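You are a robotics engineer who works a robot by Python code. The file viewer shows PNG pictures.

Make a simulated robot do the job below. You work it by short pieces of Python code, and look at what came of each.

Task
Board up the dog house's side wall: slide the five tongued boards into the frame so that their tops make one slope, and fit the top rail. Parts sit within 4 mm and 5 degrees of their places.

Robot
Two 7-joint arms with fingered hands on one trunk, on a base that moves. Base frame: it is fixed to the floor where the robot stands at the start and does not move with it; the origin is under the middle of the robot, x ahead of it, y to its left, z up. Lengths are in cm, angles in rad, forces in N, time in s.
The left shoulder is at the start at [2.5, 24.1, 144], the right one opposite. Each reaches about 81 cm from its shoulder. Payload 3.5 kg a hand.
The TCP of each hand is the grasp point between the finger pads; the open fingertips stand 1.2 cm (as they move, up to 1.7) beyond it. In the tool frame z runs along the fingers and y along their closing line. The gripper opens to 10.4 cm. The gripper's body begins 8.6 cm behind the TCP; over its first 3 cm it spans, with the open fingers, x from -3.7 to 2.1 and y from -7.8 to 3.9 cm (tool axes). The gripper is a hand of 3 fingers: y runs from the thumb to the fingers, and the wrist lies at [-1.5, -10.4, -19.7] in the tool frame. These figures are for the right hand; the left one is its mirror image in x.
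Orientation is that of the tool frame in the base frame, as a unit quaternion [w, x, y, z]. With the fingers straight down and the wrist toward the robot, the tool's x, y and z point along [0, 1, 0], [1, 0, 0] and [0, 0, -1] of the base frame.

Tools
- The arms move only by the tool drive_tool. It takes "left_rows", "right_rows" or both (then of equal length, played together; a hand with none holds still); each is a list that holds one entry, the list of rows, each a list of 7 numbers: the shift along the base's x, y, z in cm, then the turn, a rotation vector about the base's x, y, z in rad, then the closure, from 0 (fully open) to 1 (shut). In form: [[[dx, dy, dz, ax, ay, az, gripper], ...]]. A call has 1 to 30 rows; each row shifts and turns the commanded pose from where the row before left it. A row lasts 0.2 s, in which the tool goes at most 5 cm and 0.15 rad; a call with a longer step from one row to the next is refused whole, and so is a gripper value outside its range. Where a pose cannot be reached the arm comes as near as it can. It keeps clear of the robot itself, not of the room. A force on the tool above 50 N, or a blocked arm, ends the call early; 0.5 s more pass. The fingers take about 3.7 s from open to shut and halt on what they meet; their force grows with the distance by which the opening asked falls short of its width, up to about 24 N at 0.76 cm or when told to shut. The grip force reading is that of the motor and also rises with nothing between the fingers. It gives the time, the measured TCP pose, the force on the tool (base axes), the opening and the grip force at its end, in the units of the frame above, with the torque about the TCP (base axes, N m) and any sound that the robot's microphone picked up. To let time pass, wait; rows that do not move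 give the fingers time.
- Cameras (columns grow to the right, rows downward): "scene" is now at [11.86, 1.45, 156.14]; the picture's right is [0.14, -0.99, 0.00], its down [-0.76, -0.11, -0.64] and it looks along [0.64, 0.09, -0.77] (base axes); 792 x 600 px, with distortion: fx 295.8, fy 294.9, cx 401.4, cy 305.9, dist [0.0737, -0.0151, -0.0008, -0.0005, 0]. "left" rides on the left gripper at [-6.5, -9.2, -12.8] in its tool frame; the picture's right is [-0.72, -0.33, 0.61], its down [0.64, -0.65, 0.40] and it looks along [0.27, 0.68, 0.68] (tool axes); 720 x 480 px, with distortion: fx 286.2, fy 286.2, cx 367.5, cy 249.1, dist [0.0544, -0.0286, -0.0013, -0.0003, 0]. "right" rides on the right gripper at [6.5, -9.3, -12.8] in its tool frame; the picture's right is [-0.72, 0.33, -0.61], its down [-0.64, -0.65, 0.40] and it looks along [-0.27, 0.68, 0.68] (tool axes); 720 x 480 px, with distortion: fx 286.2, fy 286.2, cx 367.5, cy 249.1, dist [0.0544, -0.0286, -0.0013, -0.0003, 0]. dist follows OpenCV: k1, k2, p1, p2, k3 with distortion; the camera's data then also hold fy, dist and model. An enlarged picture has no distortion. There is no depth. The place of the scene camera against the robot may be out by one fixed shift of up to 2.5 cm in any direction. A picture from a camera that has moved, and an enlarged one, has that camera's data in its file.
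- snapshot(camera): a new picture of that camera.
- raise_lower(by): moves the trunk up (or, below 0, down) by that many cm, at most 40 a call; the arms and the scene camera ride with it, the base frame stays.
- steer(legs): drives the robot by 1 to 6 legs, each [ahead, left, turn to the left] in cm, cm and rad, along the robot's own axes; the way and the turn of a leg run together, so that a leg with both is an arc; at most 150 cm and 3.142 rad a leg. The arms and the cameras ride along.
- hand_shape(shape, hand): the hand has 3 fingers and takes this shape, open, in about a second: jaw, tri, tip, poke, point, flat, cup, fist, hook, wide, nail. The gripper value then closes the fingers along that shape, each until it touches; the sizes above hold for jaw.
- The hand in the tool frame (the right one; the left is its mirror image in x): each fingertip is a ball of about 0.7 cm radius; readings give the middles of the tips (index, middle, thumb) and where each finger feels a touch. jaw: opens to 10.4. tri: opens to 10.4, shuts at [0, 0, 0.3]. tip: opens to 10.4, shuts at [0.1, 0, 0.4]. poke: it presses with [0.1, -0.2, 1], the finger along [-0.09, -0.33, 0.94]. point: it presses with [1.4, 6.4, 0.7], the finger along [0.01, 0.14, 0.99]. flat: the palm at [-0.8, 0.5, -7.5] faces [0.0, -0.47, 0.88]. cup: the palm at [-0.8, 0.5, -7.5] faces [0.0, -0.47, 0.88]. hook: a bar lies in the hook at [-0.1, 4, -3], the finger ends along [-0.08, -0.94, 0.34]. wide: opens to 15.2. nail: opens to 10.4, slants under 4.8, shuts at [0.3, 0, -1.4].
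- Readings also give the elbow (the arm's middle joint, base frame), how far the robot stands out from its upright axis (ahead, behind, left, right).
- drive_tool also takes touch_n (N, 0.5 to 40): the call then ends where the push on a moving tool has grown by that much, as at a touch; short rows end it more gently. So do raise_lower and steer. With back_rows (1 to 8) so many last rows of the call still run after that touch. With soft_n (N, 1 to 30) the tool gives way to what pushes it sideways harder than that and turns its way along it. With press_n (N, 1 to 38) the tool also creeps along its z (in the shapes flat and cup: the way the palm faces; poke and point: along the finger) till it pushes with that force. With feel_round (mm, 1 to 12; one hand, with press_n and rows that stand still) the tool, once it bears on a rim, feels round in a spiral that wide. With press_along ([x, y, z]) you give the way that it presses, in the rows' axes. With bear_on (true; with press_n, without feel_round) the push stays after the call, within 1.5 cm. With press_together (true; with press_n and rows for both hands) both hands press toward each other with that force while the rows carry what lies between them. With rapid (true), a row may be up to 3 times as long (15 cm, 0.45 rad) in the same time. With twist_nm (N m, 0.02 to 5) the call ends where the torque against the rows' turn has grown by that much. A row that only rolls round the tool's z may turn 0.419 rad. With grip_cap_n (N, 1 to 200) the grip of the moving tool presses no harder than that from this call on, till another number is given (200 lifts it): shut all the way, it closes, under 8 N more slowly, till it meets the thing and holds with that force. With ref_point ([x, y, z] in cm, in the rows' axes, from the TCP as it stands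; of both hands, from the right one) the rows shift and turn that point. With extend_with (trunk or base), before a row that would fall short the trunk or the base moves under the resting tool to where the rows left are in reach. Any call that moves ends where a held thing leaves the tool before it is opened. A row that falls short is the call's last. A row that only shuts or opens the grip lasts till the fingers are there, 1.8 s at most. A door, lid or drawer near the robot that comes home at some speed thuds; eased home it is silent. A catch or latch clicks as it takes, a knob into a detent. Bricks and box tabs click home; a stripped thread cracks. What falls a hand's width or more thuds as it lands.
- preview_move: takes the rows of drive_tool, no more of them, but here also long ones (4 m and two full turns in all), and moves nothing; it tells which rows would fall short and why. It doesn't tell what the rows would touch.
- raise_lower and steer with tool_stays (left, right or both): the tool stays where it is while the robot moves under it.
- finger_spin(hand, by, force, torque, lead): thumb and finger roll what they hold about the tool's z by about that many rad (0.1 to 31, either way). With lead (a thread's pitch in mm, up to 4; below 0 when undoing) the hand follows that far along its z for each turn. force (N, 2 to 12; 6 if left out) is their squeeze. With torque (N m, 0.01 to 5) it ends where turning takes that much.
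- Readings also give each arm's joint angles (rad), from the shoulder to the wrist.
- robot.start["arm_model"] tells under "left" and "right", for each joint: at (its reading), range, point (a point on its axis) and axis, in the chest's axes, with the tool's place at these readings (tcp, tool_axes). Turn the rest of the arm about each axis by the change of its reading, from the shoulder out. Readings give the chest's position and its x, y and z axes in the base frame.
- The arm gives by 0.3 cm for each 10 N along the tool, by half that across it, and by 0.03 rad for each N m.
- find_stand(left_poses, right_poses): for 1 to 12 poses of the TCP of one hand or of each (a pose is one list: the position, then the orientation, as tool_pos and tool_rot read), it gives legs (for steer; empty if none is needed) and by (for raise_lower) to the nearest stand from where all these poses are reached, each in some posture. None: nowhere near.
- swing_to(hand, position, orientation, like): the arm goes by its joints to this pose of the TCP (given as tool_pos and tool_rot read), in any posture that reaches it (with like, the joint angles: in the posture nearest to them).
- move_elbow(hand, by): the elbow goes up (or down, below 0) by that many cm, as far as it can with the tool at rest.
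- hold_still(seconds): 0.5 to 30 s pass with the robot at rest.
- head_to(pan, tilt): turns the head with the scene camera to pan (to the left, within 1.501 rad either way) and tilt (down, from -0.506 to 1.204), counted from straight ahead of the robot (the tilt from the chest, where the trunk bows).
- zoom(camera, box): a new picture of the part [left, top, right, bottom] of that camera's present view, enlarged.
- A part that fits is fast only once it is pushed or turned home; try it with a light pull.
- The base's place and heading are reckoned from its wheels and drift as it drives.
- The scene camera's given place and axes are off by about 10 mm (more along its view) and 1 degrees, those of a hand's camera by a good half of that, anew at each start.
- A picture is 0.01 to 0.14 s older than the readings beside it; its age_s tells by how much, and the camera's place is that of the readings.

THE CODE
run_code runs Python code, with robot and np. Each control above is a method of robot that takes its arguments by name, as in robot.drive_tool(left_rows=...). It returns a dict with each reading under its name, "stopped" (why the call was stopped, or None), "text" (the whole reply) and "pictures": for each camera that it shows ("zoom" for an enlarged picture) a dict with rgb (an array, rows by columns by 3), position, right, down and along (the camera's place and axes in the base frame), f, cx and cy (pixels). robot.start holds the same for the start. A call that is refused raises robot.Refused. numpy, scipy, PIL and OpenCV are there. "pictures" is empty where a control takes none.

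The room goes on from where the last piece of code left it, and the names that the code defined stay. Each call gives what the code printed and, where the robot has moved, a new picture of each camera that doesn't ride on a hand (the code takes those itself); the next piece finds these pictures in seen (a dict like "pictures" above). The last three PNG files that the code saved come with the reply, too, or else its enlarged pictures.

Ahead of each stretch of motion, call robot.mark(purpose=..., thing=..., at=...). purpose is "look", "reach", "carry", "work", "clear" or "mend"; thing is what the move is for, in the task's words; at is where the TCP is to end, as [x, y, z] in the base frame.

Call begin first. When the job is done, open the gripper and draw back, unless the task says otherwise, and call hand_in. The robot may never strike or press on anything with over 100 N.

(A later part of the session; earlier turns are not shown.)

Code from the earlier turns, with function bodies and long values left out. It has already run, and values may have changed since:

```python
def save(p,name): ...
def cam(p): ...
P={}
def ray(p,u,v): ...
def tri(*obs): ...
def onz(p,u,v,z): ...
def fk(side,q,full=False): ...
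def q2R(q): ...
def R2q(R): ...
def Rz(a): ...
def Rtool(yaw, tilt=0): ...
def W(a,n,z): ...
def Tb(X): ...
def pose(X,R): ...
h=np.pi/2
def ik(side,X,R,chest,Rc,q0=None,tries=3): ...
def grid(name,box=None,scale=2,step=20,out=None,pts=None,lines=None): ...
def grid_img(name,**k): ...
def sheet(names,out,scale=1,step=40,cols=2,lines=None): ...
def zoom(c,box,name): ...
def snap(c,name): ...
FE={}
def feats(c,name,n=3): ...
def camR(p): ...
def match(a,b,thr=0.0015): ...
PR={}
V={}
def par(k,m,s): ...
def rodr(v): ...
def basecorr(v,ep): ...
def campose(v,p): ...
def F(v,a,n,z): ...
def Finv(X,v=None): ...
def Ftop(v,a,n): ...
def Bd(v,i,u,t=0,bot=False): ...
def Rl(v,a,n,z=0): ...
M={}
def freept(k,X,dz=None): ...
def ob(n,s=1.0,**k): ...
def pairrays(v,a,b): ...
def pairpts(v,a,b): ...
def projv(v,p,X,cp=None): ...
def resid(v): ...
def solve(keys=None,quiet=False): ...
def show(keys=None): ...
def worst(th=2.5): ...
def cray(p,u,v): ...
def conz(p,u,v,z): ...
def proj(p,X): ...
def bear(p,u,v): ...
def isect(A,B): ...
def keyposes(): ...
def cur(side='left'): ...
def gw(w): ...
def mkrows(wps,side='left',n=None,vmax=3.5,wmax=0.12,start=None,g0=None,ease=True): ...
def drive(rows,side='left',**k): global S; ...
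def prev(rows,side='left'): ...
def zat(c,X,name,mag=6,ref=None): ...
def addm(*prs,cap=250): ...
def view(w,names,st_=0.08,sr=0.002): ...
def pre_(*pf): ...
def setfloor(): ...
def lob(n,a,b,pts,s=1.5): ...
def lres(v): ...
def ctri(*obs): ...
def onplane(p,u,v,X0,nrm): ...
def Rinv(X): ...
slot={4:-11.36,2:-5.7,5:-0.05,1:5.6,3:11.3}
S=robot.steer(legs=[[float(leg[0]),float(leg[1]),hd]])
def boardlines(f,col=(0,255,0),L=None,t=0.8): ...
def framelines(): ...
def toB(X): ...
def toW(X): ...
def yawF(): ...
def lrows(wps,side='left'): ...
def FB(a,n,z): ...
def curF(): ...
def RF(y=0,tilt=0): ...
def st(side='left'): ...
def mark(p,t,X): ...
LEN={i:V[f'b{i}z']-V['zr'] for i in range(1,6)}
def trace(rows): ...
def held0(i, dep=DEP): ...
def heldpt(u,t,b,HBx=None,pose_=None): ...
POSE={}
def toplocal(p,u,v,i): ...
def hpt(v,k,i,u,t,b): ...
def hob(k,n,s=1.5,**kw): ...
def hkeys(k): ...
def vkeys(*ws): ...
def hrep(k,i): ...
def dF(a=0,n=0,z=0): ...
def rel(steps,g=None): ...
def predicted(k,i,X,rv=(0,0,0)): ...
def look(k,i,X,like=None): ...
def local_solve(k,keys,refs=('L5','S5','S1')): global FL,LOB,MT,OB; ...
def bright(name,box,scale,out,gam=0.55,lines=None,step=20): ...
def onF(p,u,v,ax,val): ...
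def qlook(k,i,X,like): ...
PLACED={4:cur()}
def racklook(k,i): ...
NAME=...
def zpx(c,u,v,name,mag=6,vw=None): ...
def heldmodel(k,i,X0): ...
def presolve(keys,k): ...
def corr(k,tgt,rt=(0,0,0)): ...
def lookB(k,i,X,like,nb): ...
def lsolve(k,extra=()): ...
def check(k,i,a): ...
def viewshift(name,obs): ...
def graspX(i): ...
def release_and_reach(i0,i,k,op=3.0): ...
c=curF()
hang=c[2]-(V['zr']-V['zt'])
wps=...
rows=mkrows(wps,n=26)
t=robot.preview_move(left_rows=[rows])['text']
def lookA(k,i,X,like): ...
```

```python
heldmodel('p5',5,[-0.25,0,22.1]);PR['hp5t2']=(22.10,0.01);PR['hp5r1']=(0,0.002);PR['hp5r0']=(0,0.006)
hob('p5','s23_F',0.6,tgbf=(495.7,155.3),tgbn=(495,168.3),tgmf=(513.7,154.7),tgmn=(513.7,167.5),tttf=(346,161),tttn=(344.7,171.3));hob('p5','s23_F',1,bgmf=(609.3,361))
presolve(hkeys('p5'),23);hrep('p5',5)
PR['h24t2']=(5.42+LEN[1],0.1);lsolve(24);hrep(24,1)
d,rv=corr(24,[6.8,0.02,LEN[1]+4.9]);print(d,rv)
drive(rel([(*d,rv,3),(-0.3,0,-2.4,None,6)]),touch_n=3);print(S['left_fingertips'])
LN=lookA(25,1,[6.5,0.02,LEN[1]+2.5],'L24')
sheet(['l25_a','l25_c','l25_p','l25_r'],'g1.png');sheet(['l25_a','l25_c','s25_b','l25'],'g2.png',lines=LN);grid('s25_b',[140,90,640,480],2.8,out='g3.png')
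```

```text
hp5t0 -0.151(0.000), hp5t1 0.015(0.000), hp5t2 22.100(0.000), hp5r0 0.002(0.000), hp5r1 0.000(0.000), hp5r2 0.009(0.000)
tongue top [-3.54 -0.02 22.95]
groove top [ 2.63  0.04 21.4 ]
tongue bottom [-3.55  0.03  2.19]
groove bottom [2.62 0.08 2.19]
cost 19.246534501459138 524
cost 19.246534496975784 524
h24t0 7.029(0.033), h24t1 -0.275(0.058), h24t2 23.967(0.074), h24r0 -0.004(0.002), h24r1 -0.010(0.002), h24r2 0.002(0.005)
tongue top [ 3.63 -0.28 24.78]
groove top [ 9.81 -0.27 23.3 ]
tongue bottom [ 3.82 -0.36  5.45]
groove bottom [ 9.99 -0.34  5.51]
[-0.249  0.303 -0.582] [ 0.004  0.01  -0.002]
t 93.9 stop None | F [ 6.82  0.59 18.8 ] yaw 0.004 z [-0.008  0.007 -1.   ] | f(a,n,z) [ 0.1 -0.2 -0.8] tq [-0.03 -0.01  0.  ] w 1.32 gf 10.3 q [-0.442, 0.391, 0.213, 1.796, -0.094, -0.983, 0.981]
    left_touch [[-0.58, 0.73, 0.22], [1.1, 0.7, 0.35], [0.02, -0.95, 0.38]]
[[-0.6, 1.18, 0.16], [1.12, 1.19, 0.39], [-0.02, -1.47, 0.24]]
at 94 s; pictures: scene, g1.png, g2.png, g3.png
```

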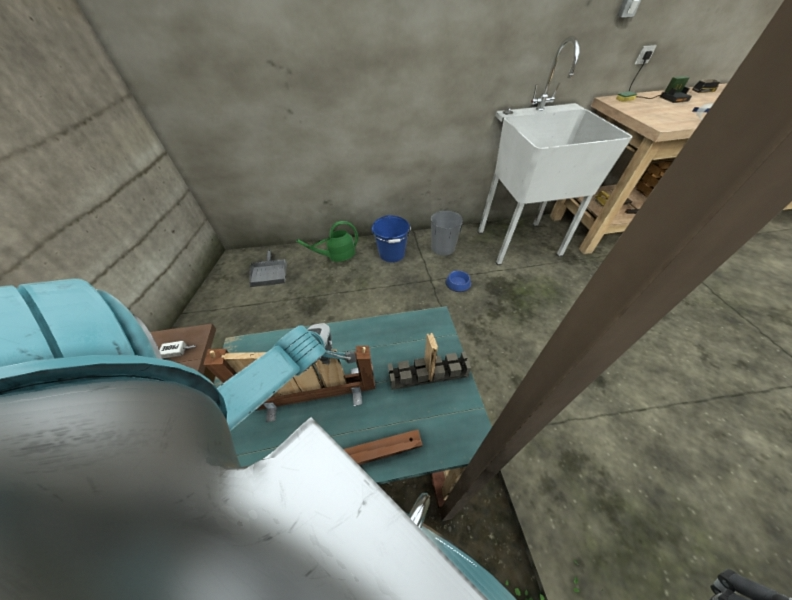

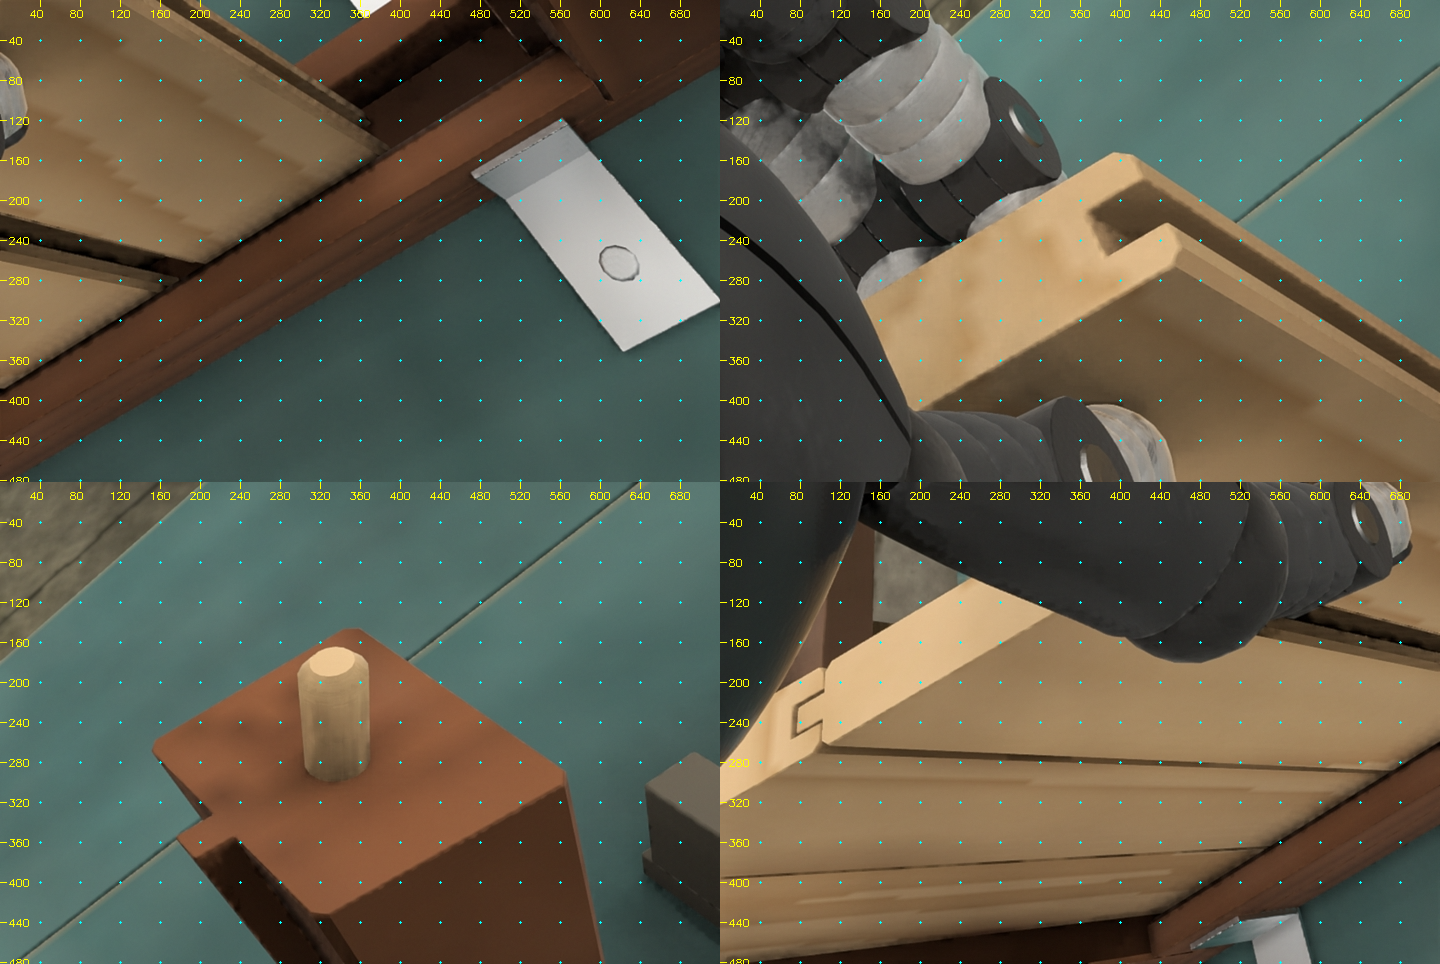

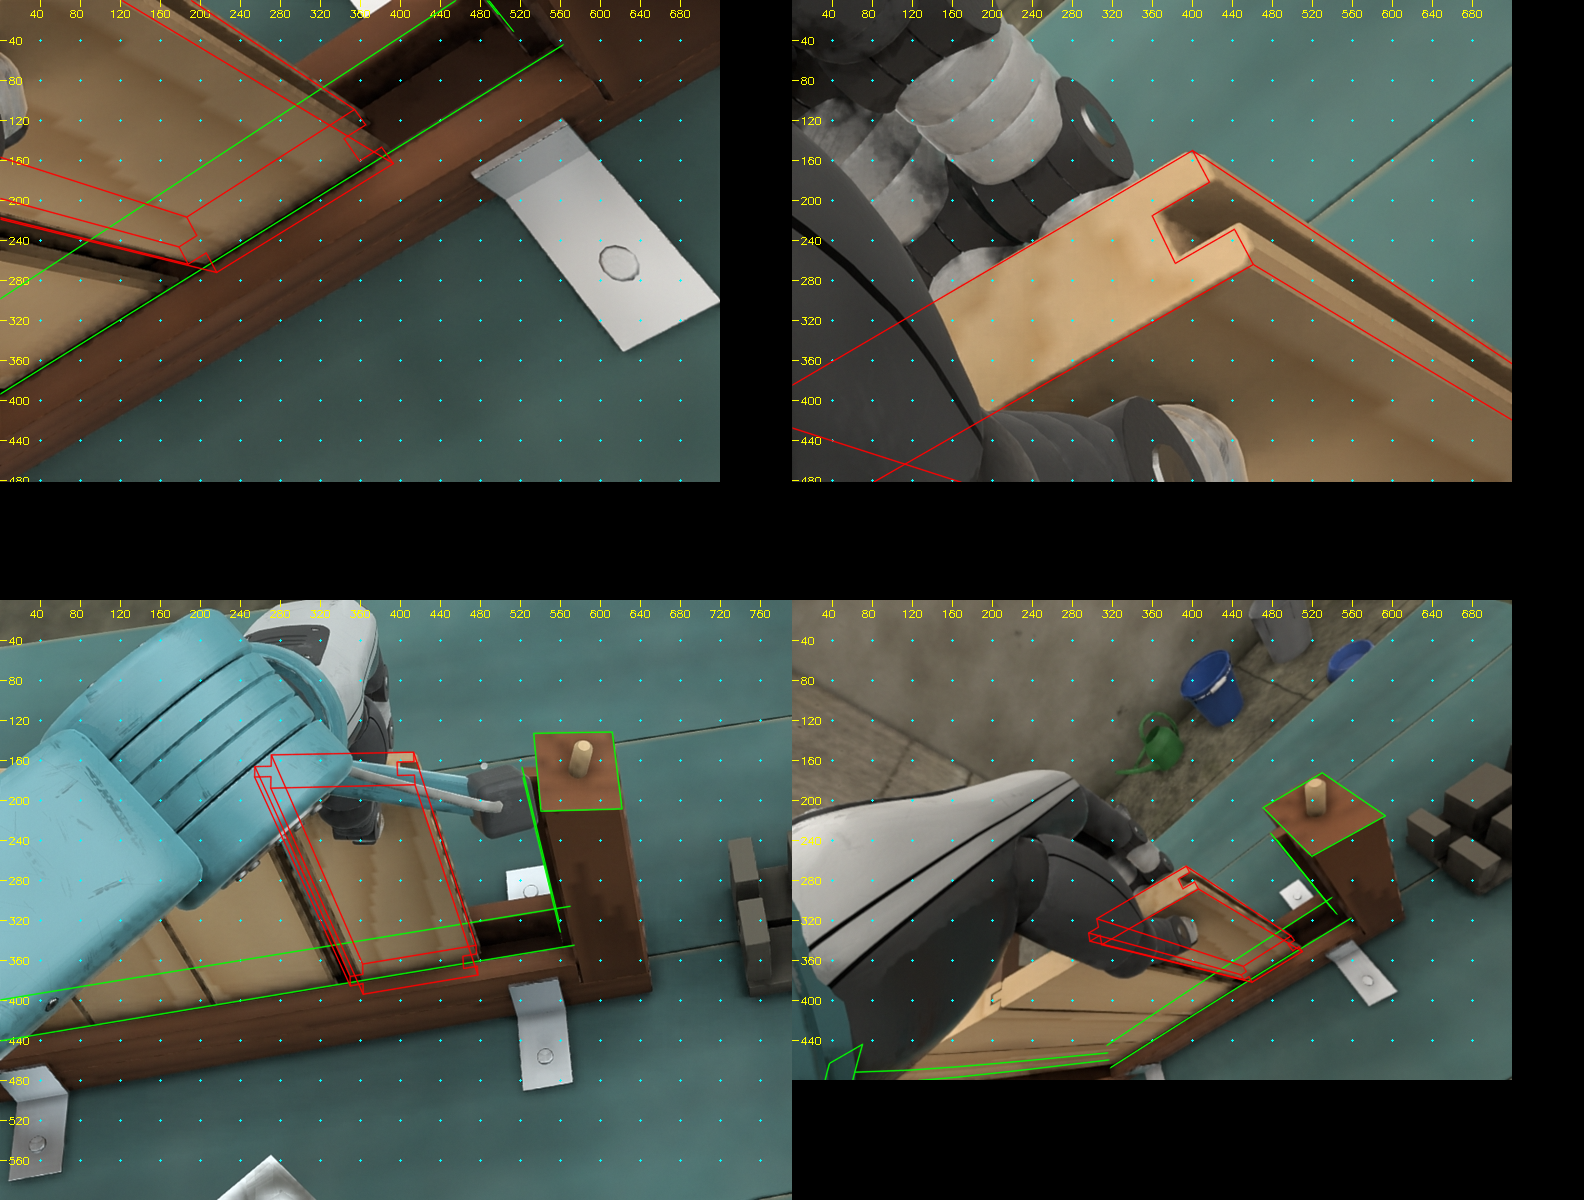

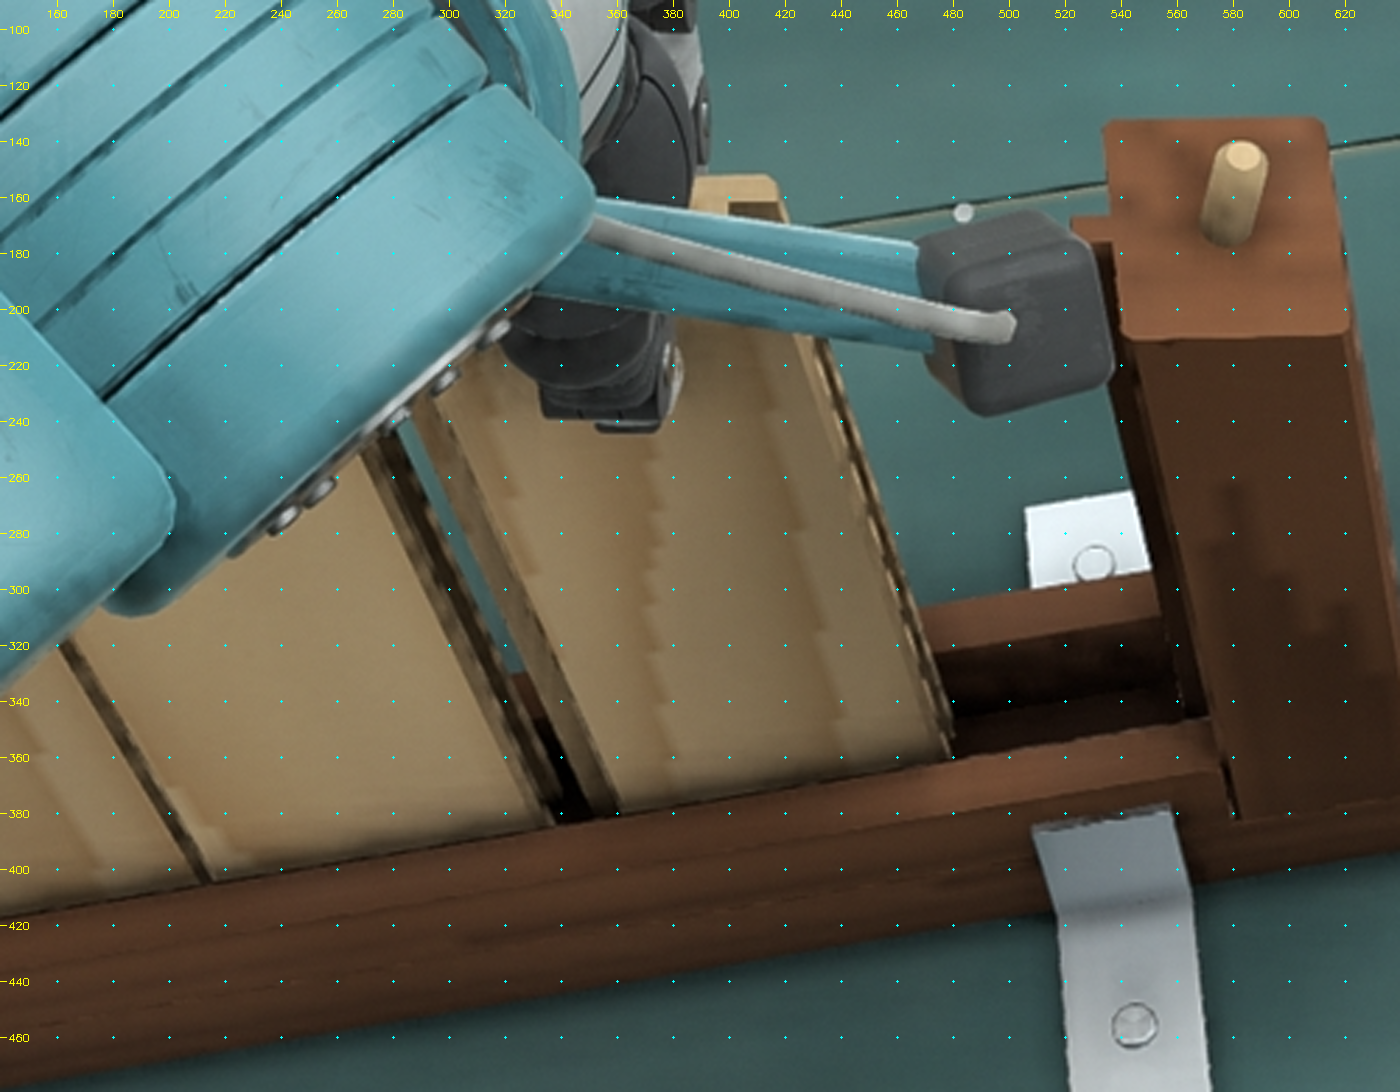

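```python
hob(25,'l25_a',1.5,bgmf=(373,125));lob('l25_a','h25tLn','h25bLn',[(0,215),(203,263)],2)
ob('l25_a',1.5,k1=(720,300),k2=(623,351))
hob(25,'l25_c',2.5,tgbf=(366,213),tgbn=(387,257),tgmf=(426,178),tgmn=(448,222));lob('l25_c','h25tRf','h25tLf',[(142,300),(392,153)],2.5);lob('l25_c','h25tRn','h25tLn',[(204,410),(458,264)],2.5)
ob('l25_p',1.5,Rd=(332,179.5));ob('l25_p',4,Rif=(148,264),Rof=(347,141),Ron=(573,296),Rin=(317,437),Rt=(187,367))
hob('p5','l25_r',2,tttf=(79,227),tttn=(77,249))
hob(25,'s25_b',1,tgbf=(399.5,161.5),tgmf=(417.5,161.5));hob(25,'s25_b',2,bgmf=(480,353));ob('s25_b',1,Rd=(583.5,145),k4=(505.5,271))
feats('left','L25');FE['L25']['p']['vw']='L25';PR['h25t2']=(20.93,0.08)
lsolve(25);hrep(25,1)
```

```text
L25 L5 379; L25 S5 319; L25 S1 145; cost 22.844069865574806 509
cost 22.844069863888755 509
h25t0 6.650(0.027), h25t1 -0.025(0.049), h25t2 20.964(0.064), h25r0 -0.001(0.002), h25r1 -0.003(0.002), h25r2 0.002(0.007)
tongue top [ 3.26 -0.03 21.8 ]
groove top [ 9.43 -0.02 20.28]
tongue bottom [ 3.31 -0.05  2.47]
groove bottom [ 9.48 -0.04  2.49]
at 94 s; pictures: 438_zoom.png, 439_zoom.png, 440_zoom.png
```

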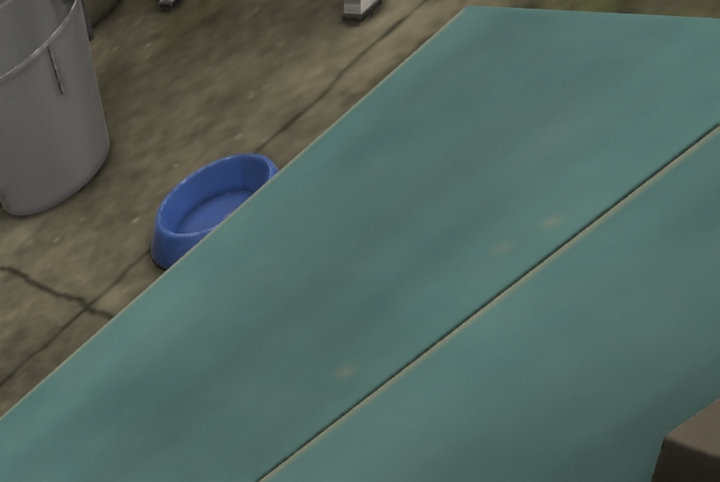

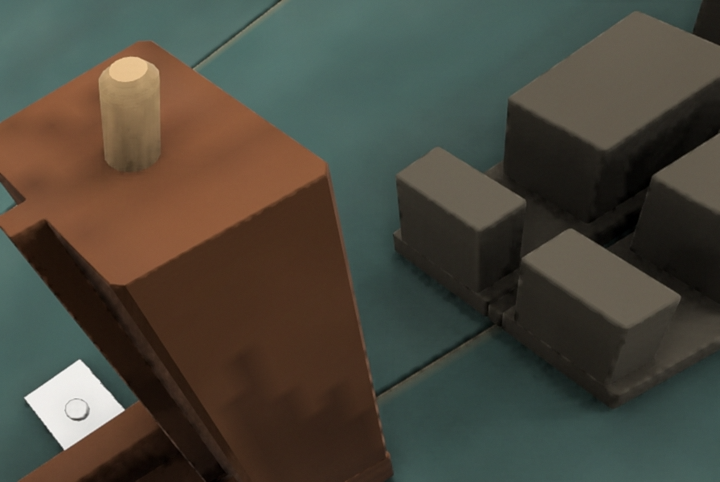

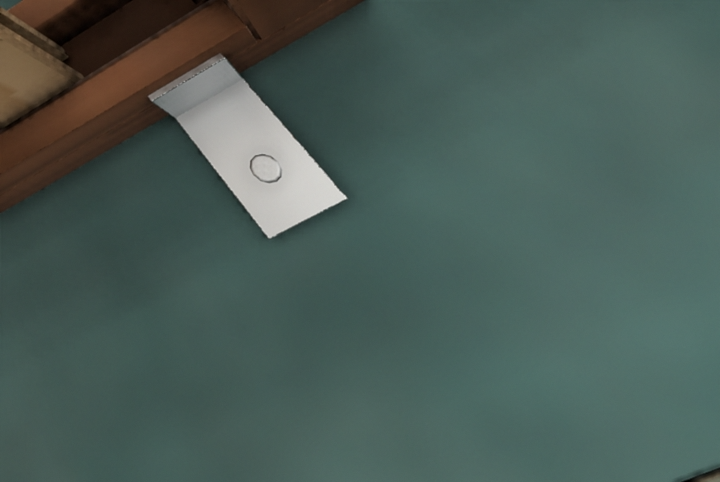

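```python
mark('work',NAME[1],cur()[0]+dF(-1.25,0.05,-0.3))
drive(rel([(-0.35,0.04,0,(0.001,0.004,0),2),(-1.1,0,0,None,7),(0,0,0,None,3)]),touch_n=5)
check(26,1,5.4)
```

```text
t 96.0 stop stopped in row 8 (left hand): the force on the tool changed by as much as was asked; the commanded pose now lies on the row's line, as far along as the tool got | F [ 6.17  0.67 18.82] yaw 0.001 z [-0.009  0.009 -1.   ] | f(a,n,z) [2.7 0.3 0.8] tq [ 0.01 -0.01 -0.03] w 1.32 gf 10.2 q [-0.459, 0.396, 0.225, 1.798, -0.086, -0.969, 0.976]
    left_touch [[-0.57, 0.63, 0.26], [1.07, 0.69, 0.45], [-0.06, -0.91, 0.24]]
    stopped in row 8 (left hand) the force on the tool changed by as much as was asked; the commanded pose now lies on the row's line, as far along as the tool got
at 96 s; pictures: scene, g1.png
```

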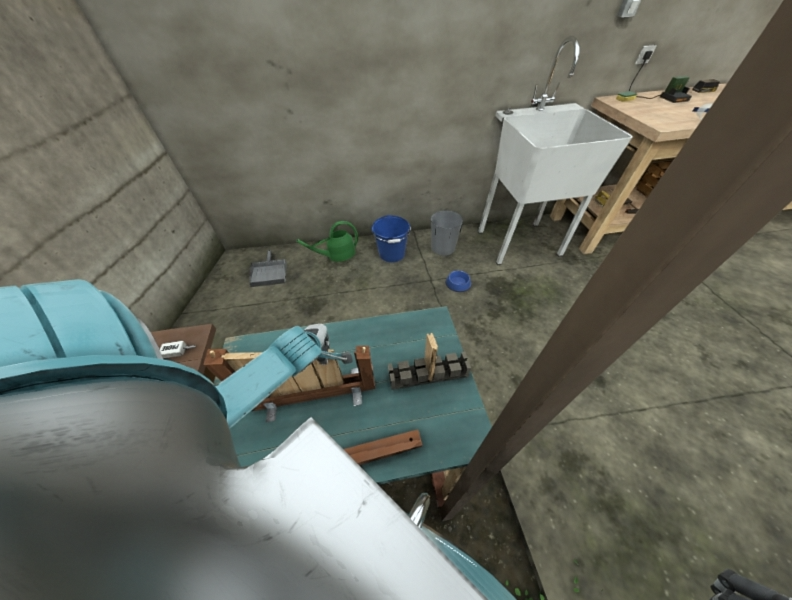

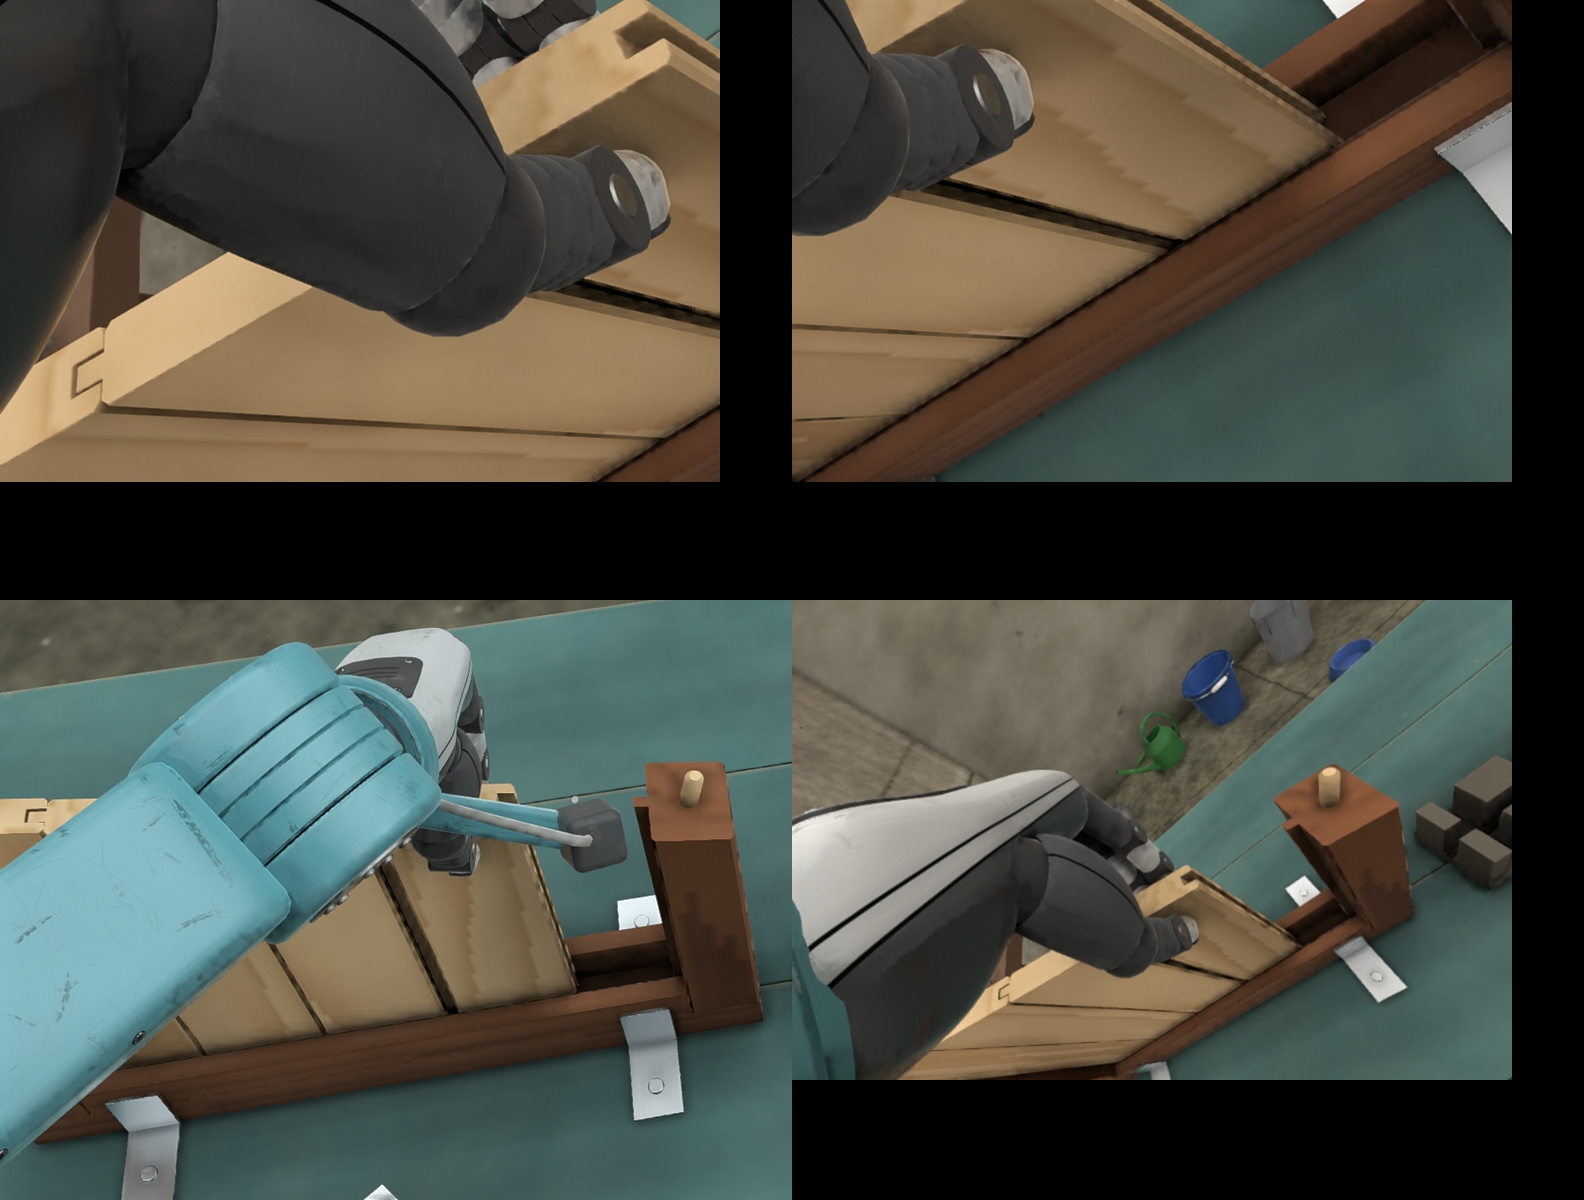

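```python
LN=lookA(27,1,[6.0,0.04,20.97],'L25')
zat('left',F(V,2.6,-0.3,12),'l27_j',6,'l27')['vw']='L27'
bright('l27_j',None,2,'g1.png',0.45,step=40);bright('s27_b',[250,140,500,400],5,'g2.png',0.5,step=10);sheet(['l27_a','l27_c','l27_p','l27_r'],'g3.png')
```

```text
at 96 s; pictures: g1.png, g2.png, g3.png
```

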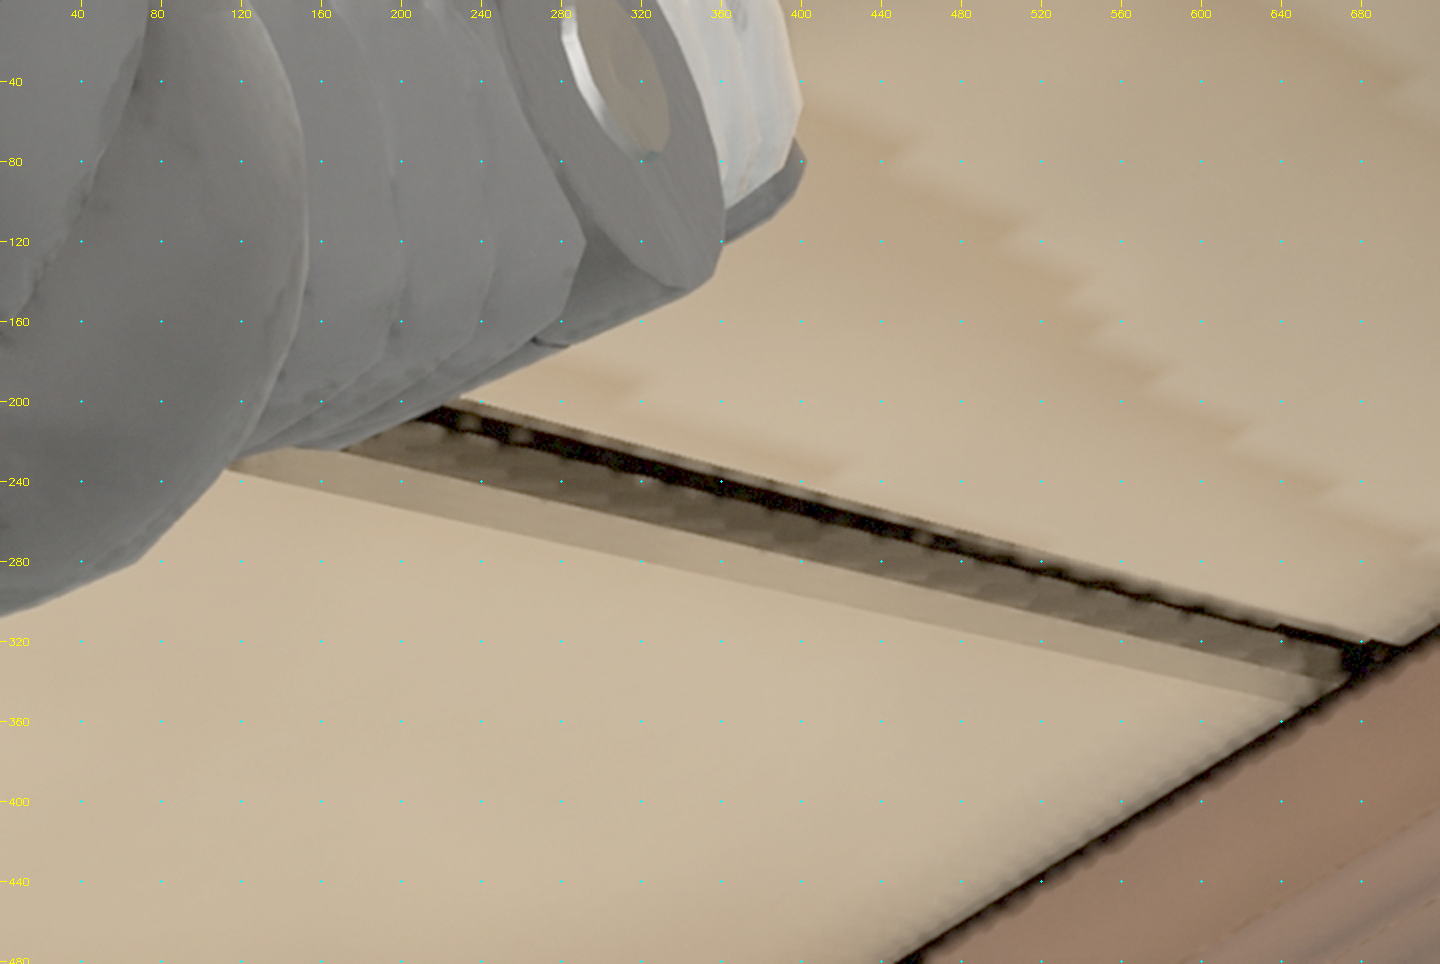

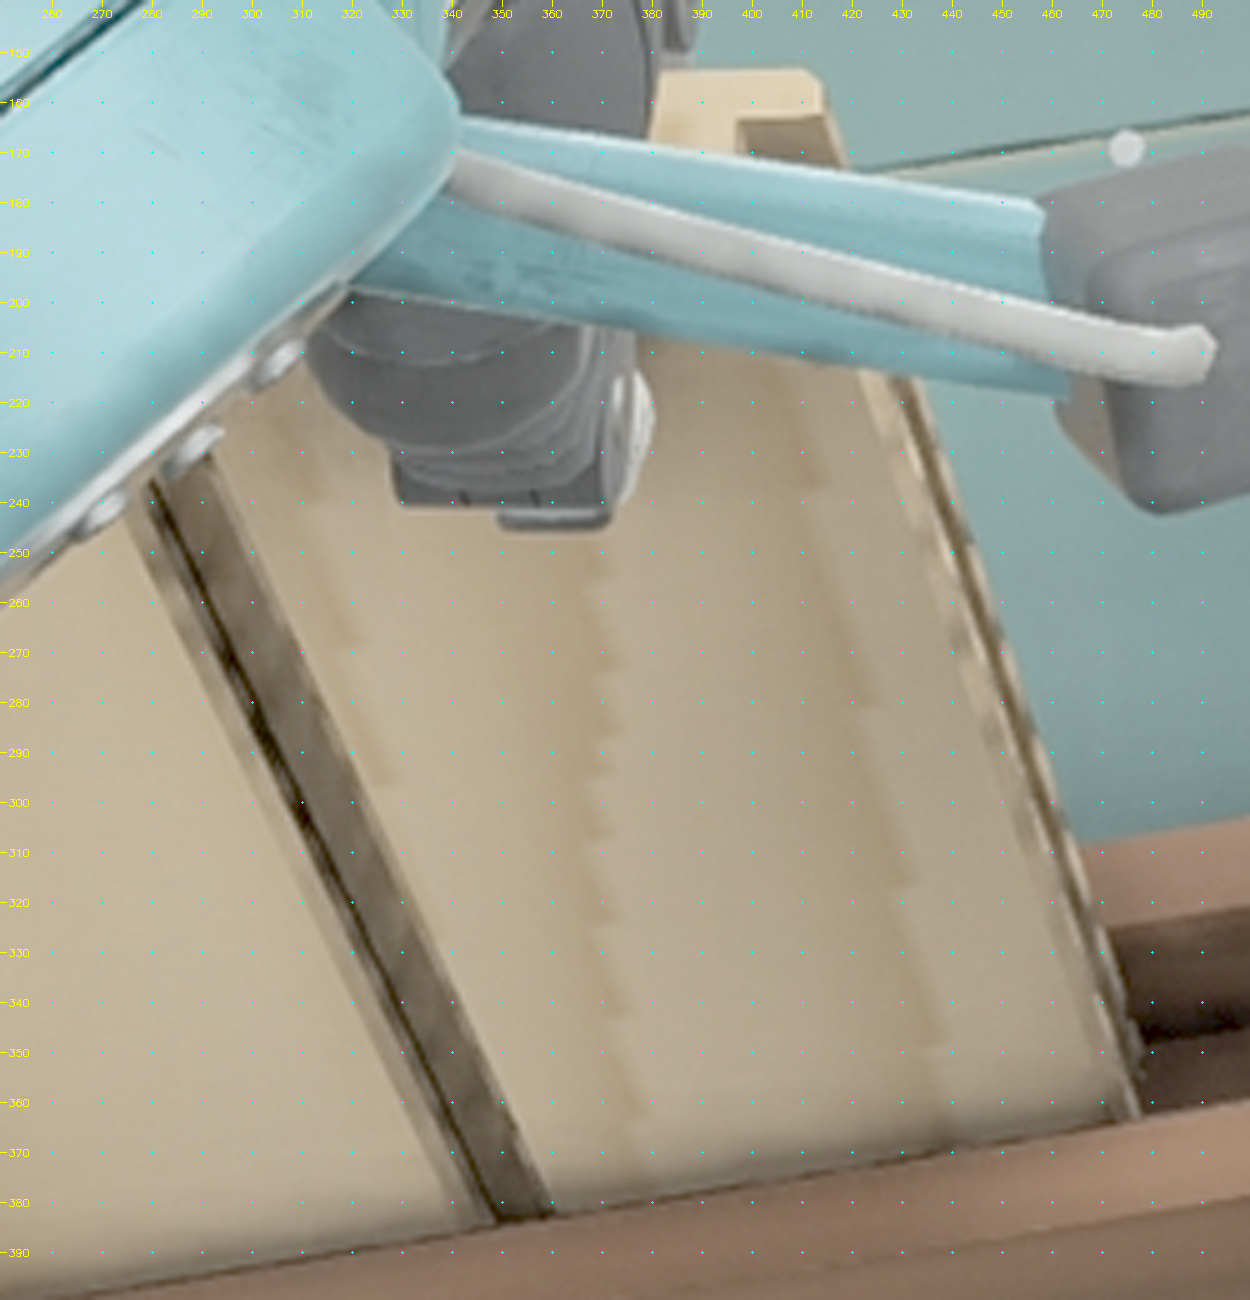

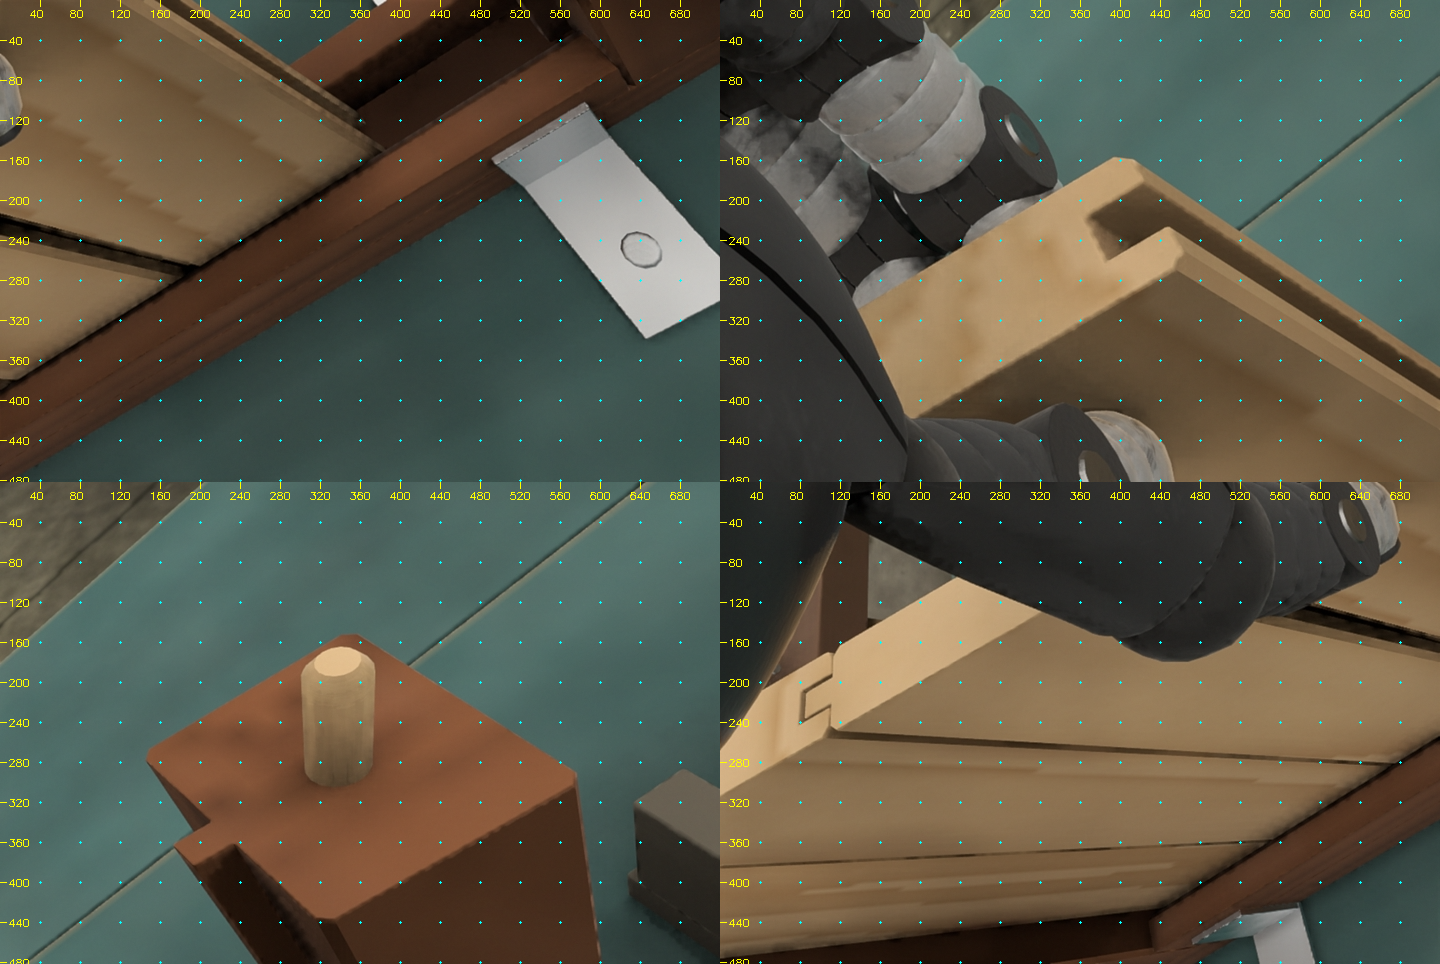

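```python
for u,vs in ((260,(264,246,225,210,206)),(440,(303,285,268,256,250)),(600,(341,323,308,303,296))):
    print(u,[onF('l27_j',u,v,0,2.63).round(2)[1:] for v in vs])
hob(27,'l27_a',2,bgmf=(367,125));lob('l27_j','h27tLcn','h27bLcn',[(260,206),(440,250),(700,322)],2.5)
ob('l27_a',1.5,k2=(646,338.5))
hob(27,'l27_c',2.5,tgbf=(365,218),tgbn=(387,262),tgmf=(426,182),tgmn=(448,226));lob('l27_c','h27tRf','h27tLf',[(138,308),(392,157)],2.5);lob('l27_c','h27tRn','h27tLn',[(200,418),(459,268)],2.5)
ob('l27_p',1.5,Rd=(338,179.5));ob('l27_p',4,Rif=(142,274),Rof=(348,147),Ron=(583,296),Rin=(326,442),Rt=(183,374))
hob('p5','l27_r',2,tttf=(86,213),tttn=(85,235))
hob(27,'s27_b',1,tgbf=(396.5,163.3),tgmf=(414.5,163));ob('s27_b',1,Rd=tuple(proj('s27_b',M['Rd'](V))[0]))
feats('left','L27');FE['L27']['p']['vw']='L27';PR['h27t2']=(20.97,0.1)
lsolve(27);hrep(27,1)
bright('l27_j',None,2,'g1.png',0.45,step=40,lines=boardlines(lambda u,t,b:hpt(V,27,1,u,t,b),(255,0,0),1)+[(hpt(V,'p5',5,-V['w']/2,t,0),hpt(V,'p5',5,-V['w']/2,t,1)) for t in (0.32,-0.32)])
```

```text
260 [array([-0.94, 14.57]), array([-0.71, 14.43]), array([-0.42, 14.26]), array([-0.22, 14.14]), array([-0.16, 14.11])]
440 [array([-0.93, 10.61]), array([-0.66, 10.39]), array([-0.4 , 10.18]), array([-0.21, 10.03]), array([-0.11,  9.95])]
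600 [array([-0.97,  6.11]), array([-0.66,  5.79]), array([-0.4 ,  5.51]), array([-0.31,  5.41]), array([-0.18,  5.28])]
L27 L5 371; L27 S5 306; L27 S1 146; cost 22.469534940011407 505
cost 22.46953493991892 505
h27t0 6.045(0.029), h27t1 0.027(0.050), h27t2 20.974(0.070), h27r0 -0.002(0.003), h27r1 -0.000(0.003), h27r2 0.000(0.006)
tongue top [ 2.65  0.03 21.82]
groove top [ 8.82  0.03 20.28]
tongue bottom [ 2.65 -0.01  2.49]
groove bottom [ 8.82 -0.01  2.49]
at 96 s; pictures: g1.png
```

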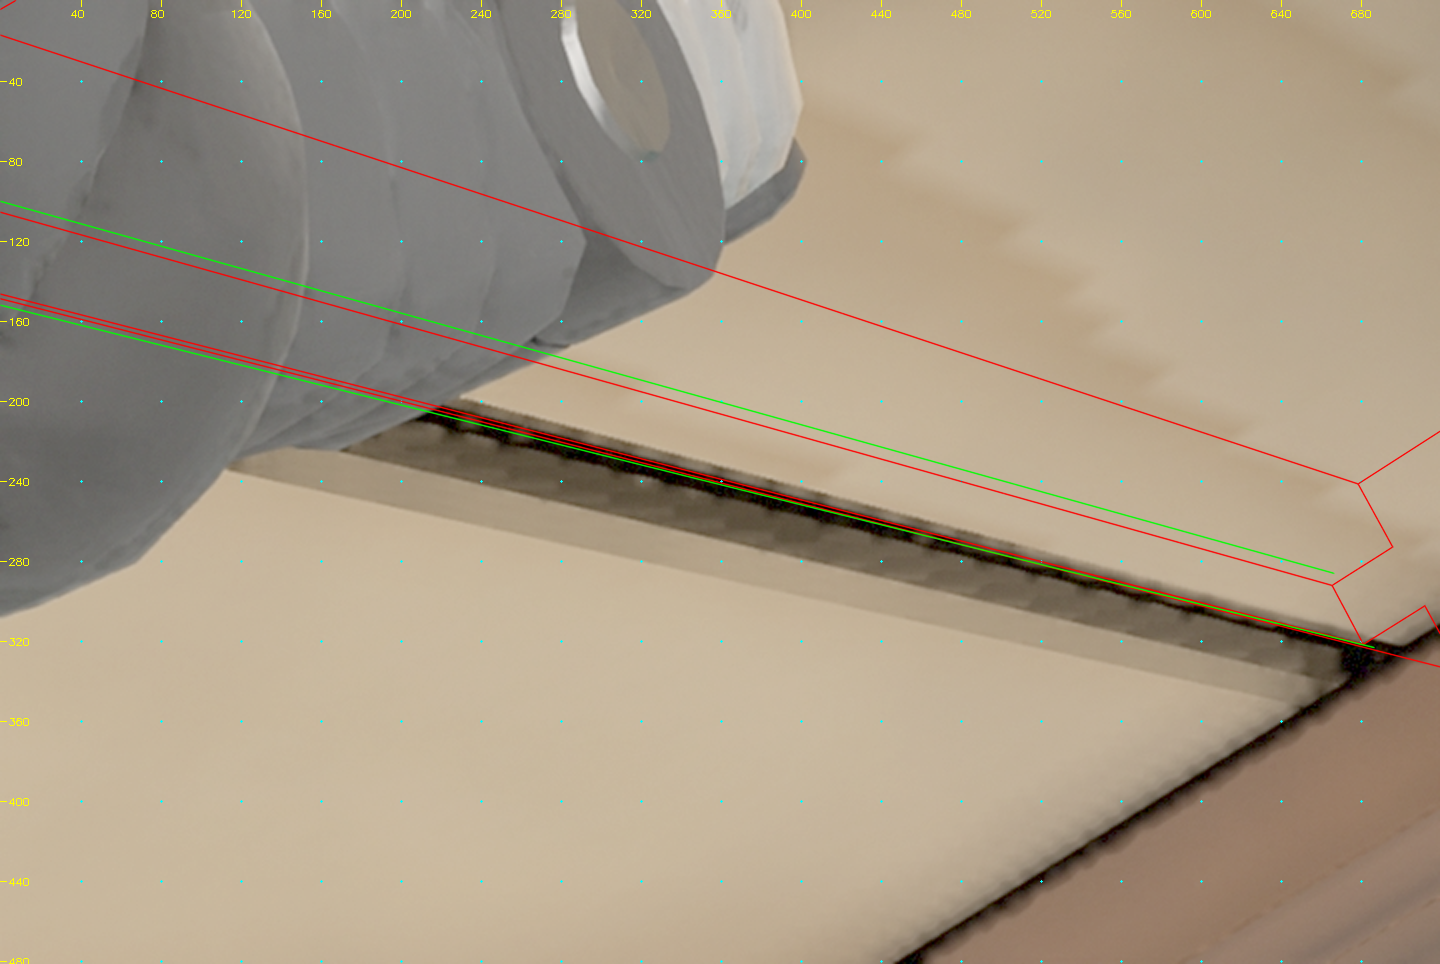

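```python
drive(rel([(0.1,-0.14,0,(0.004,0,0),2),(-0.85,0,0,None,5),(0,0,0,None,3)]),touch_n=5)
check(28,1,5.4)
```

```text
t 98.1 stop None | F [ 5.63  0.65 18.86] yaw -0.000 z [-0.006  0.008 -1.   ] | f(a,n,z) [ 4.6 -0.2 -1.2] tq [-0.01  0.01 -0.04] w 1.31 gf 10.8 q [-0.482, 0.401, 0.237, 1.803, -0.072, -0.953, 0.974]
    left_touch [[-0.48, 0.74, 0.26], [1.11, 0.68, 0.32], [-0.12, -0.92, 0.3]]
at 98 s; pictures: scene, g1.png
```

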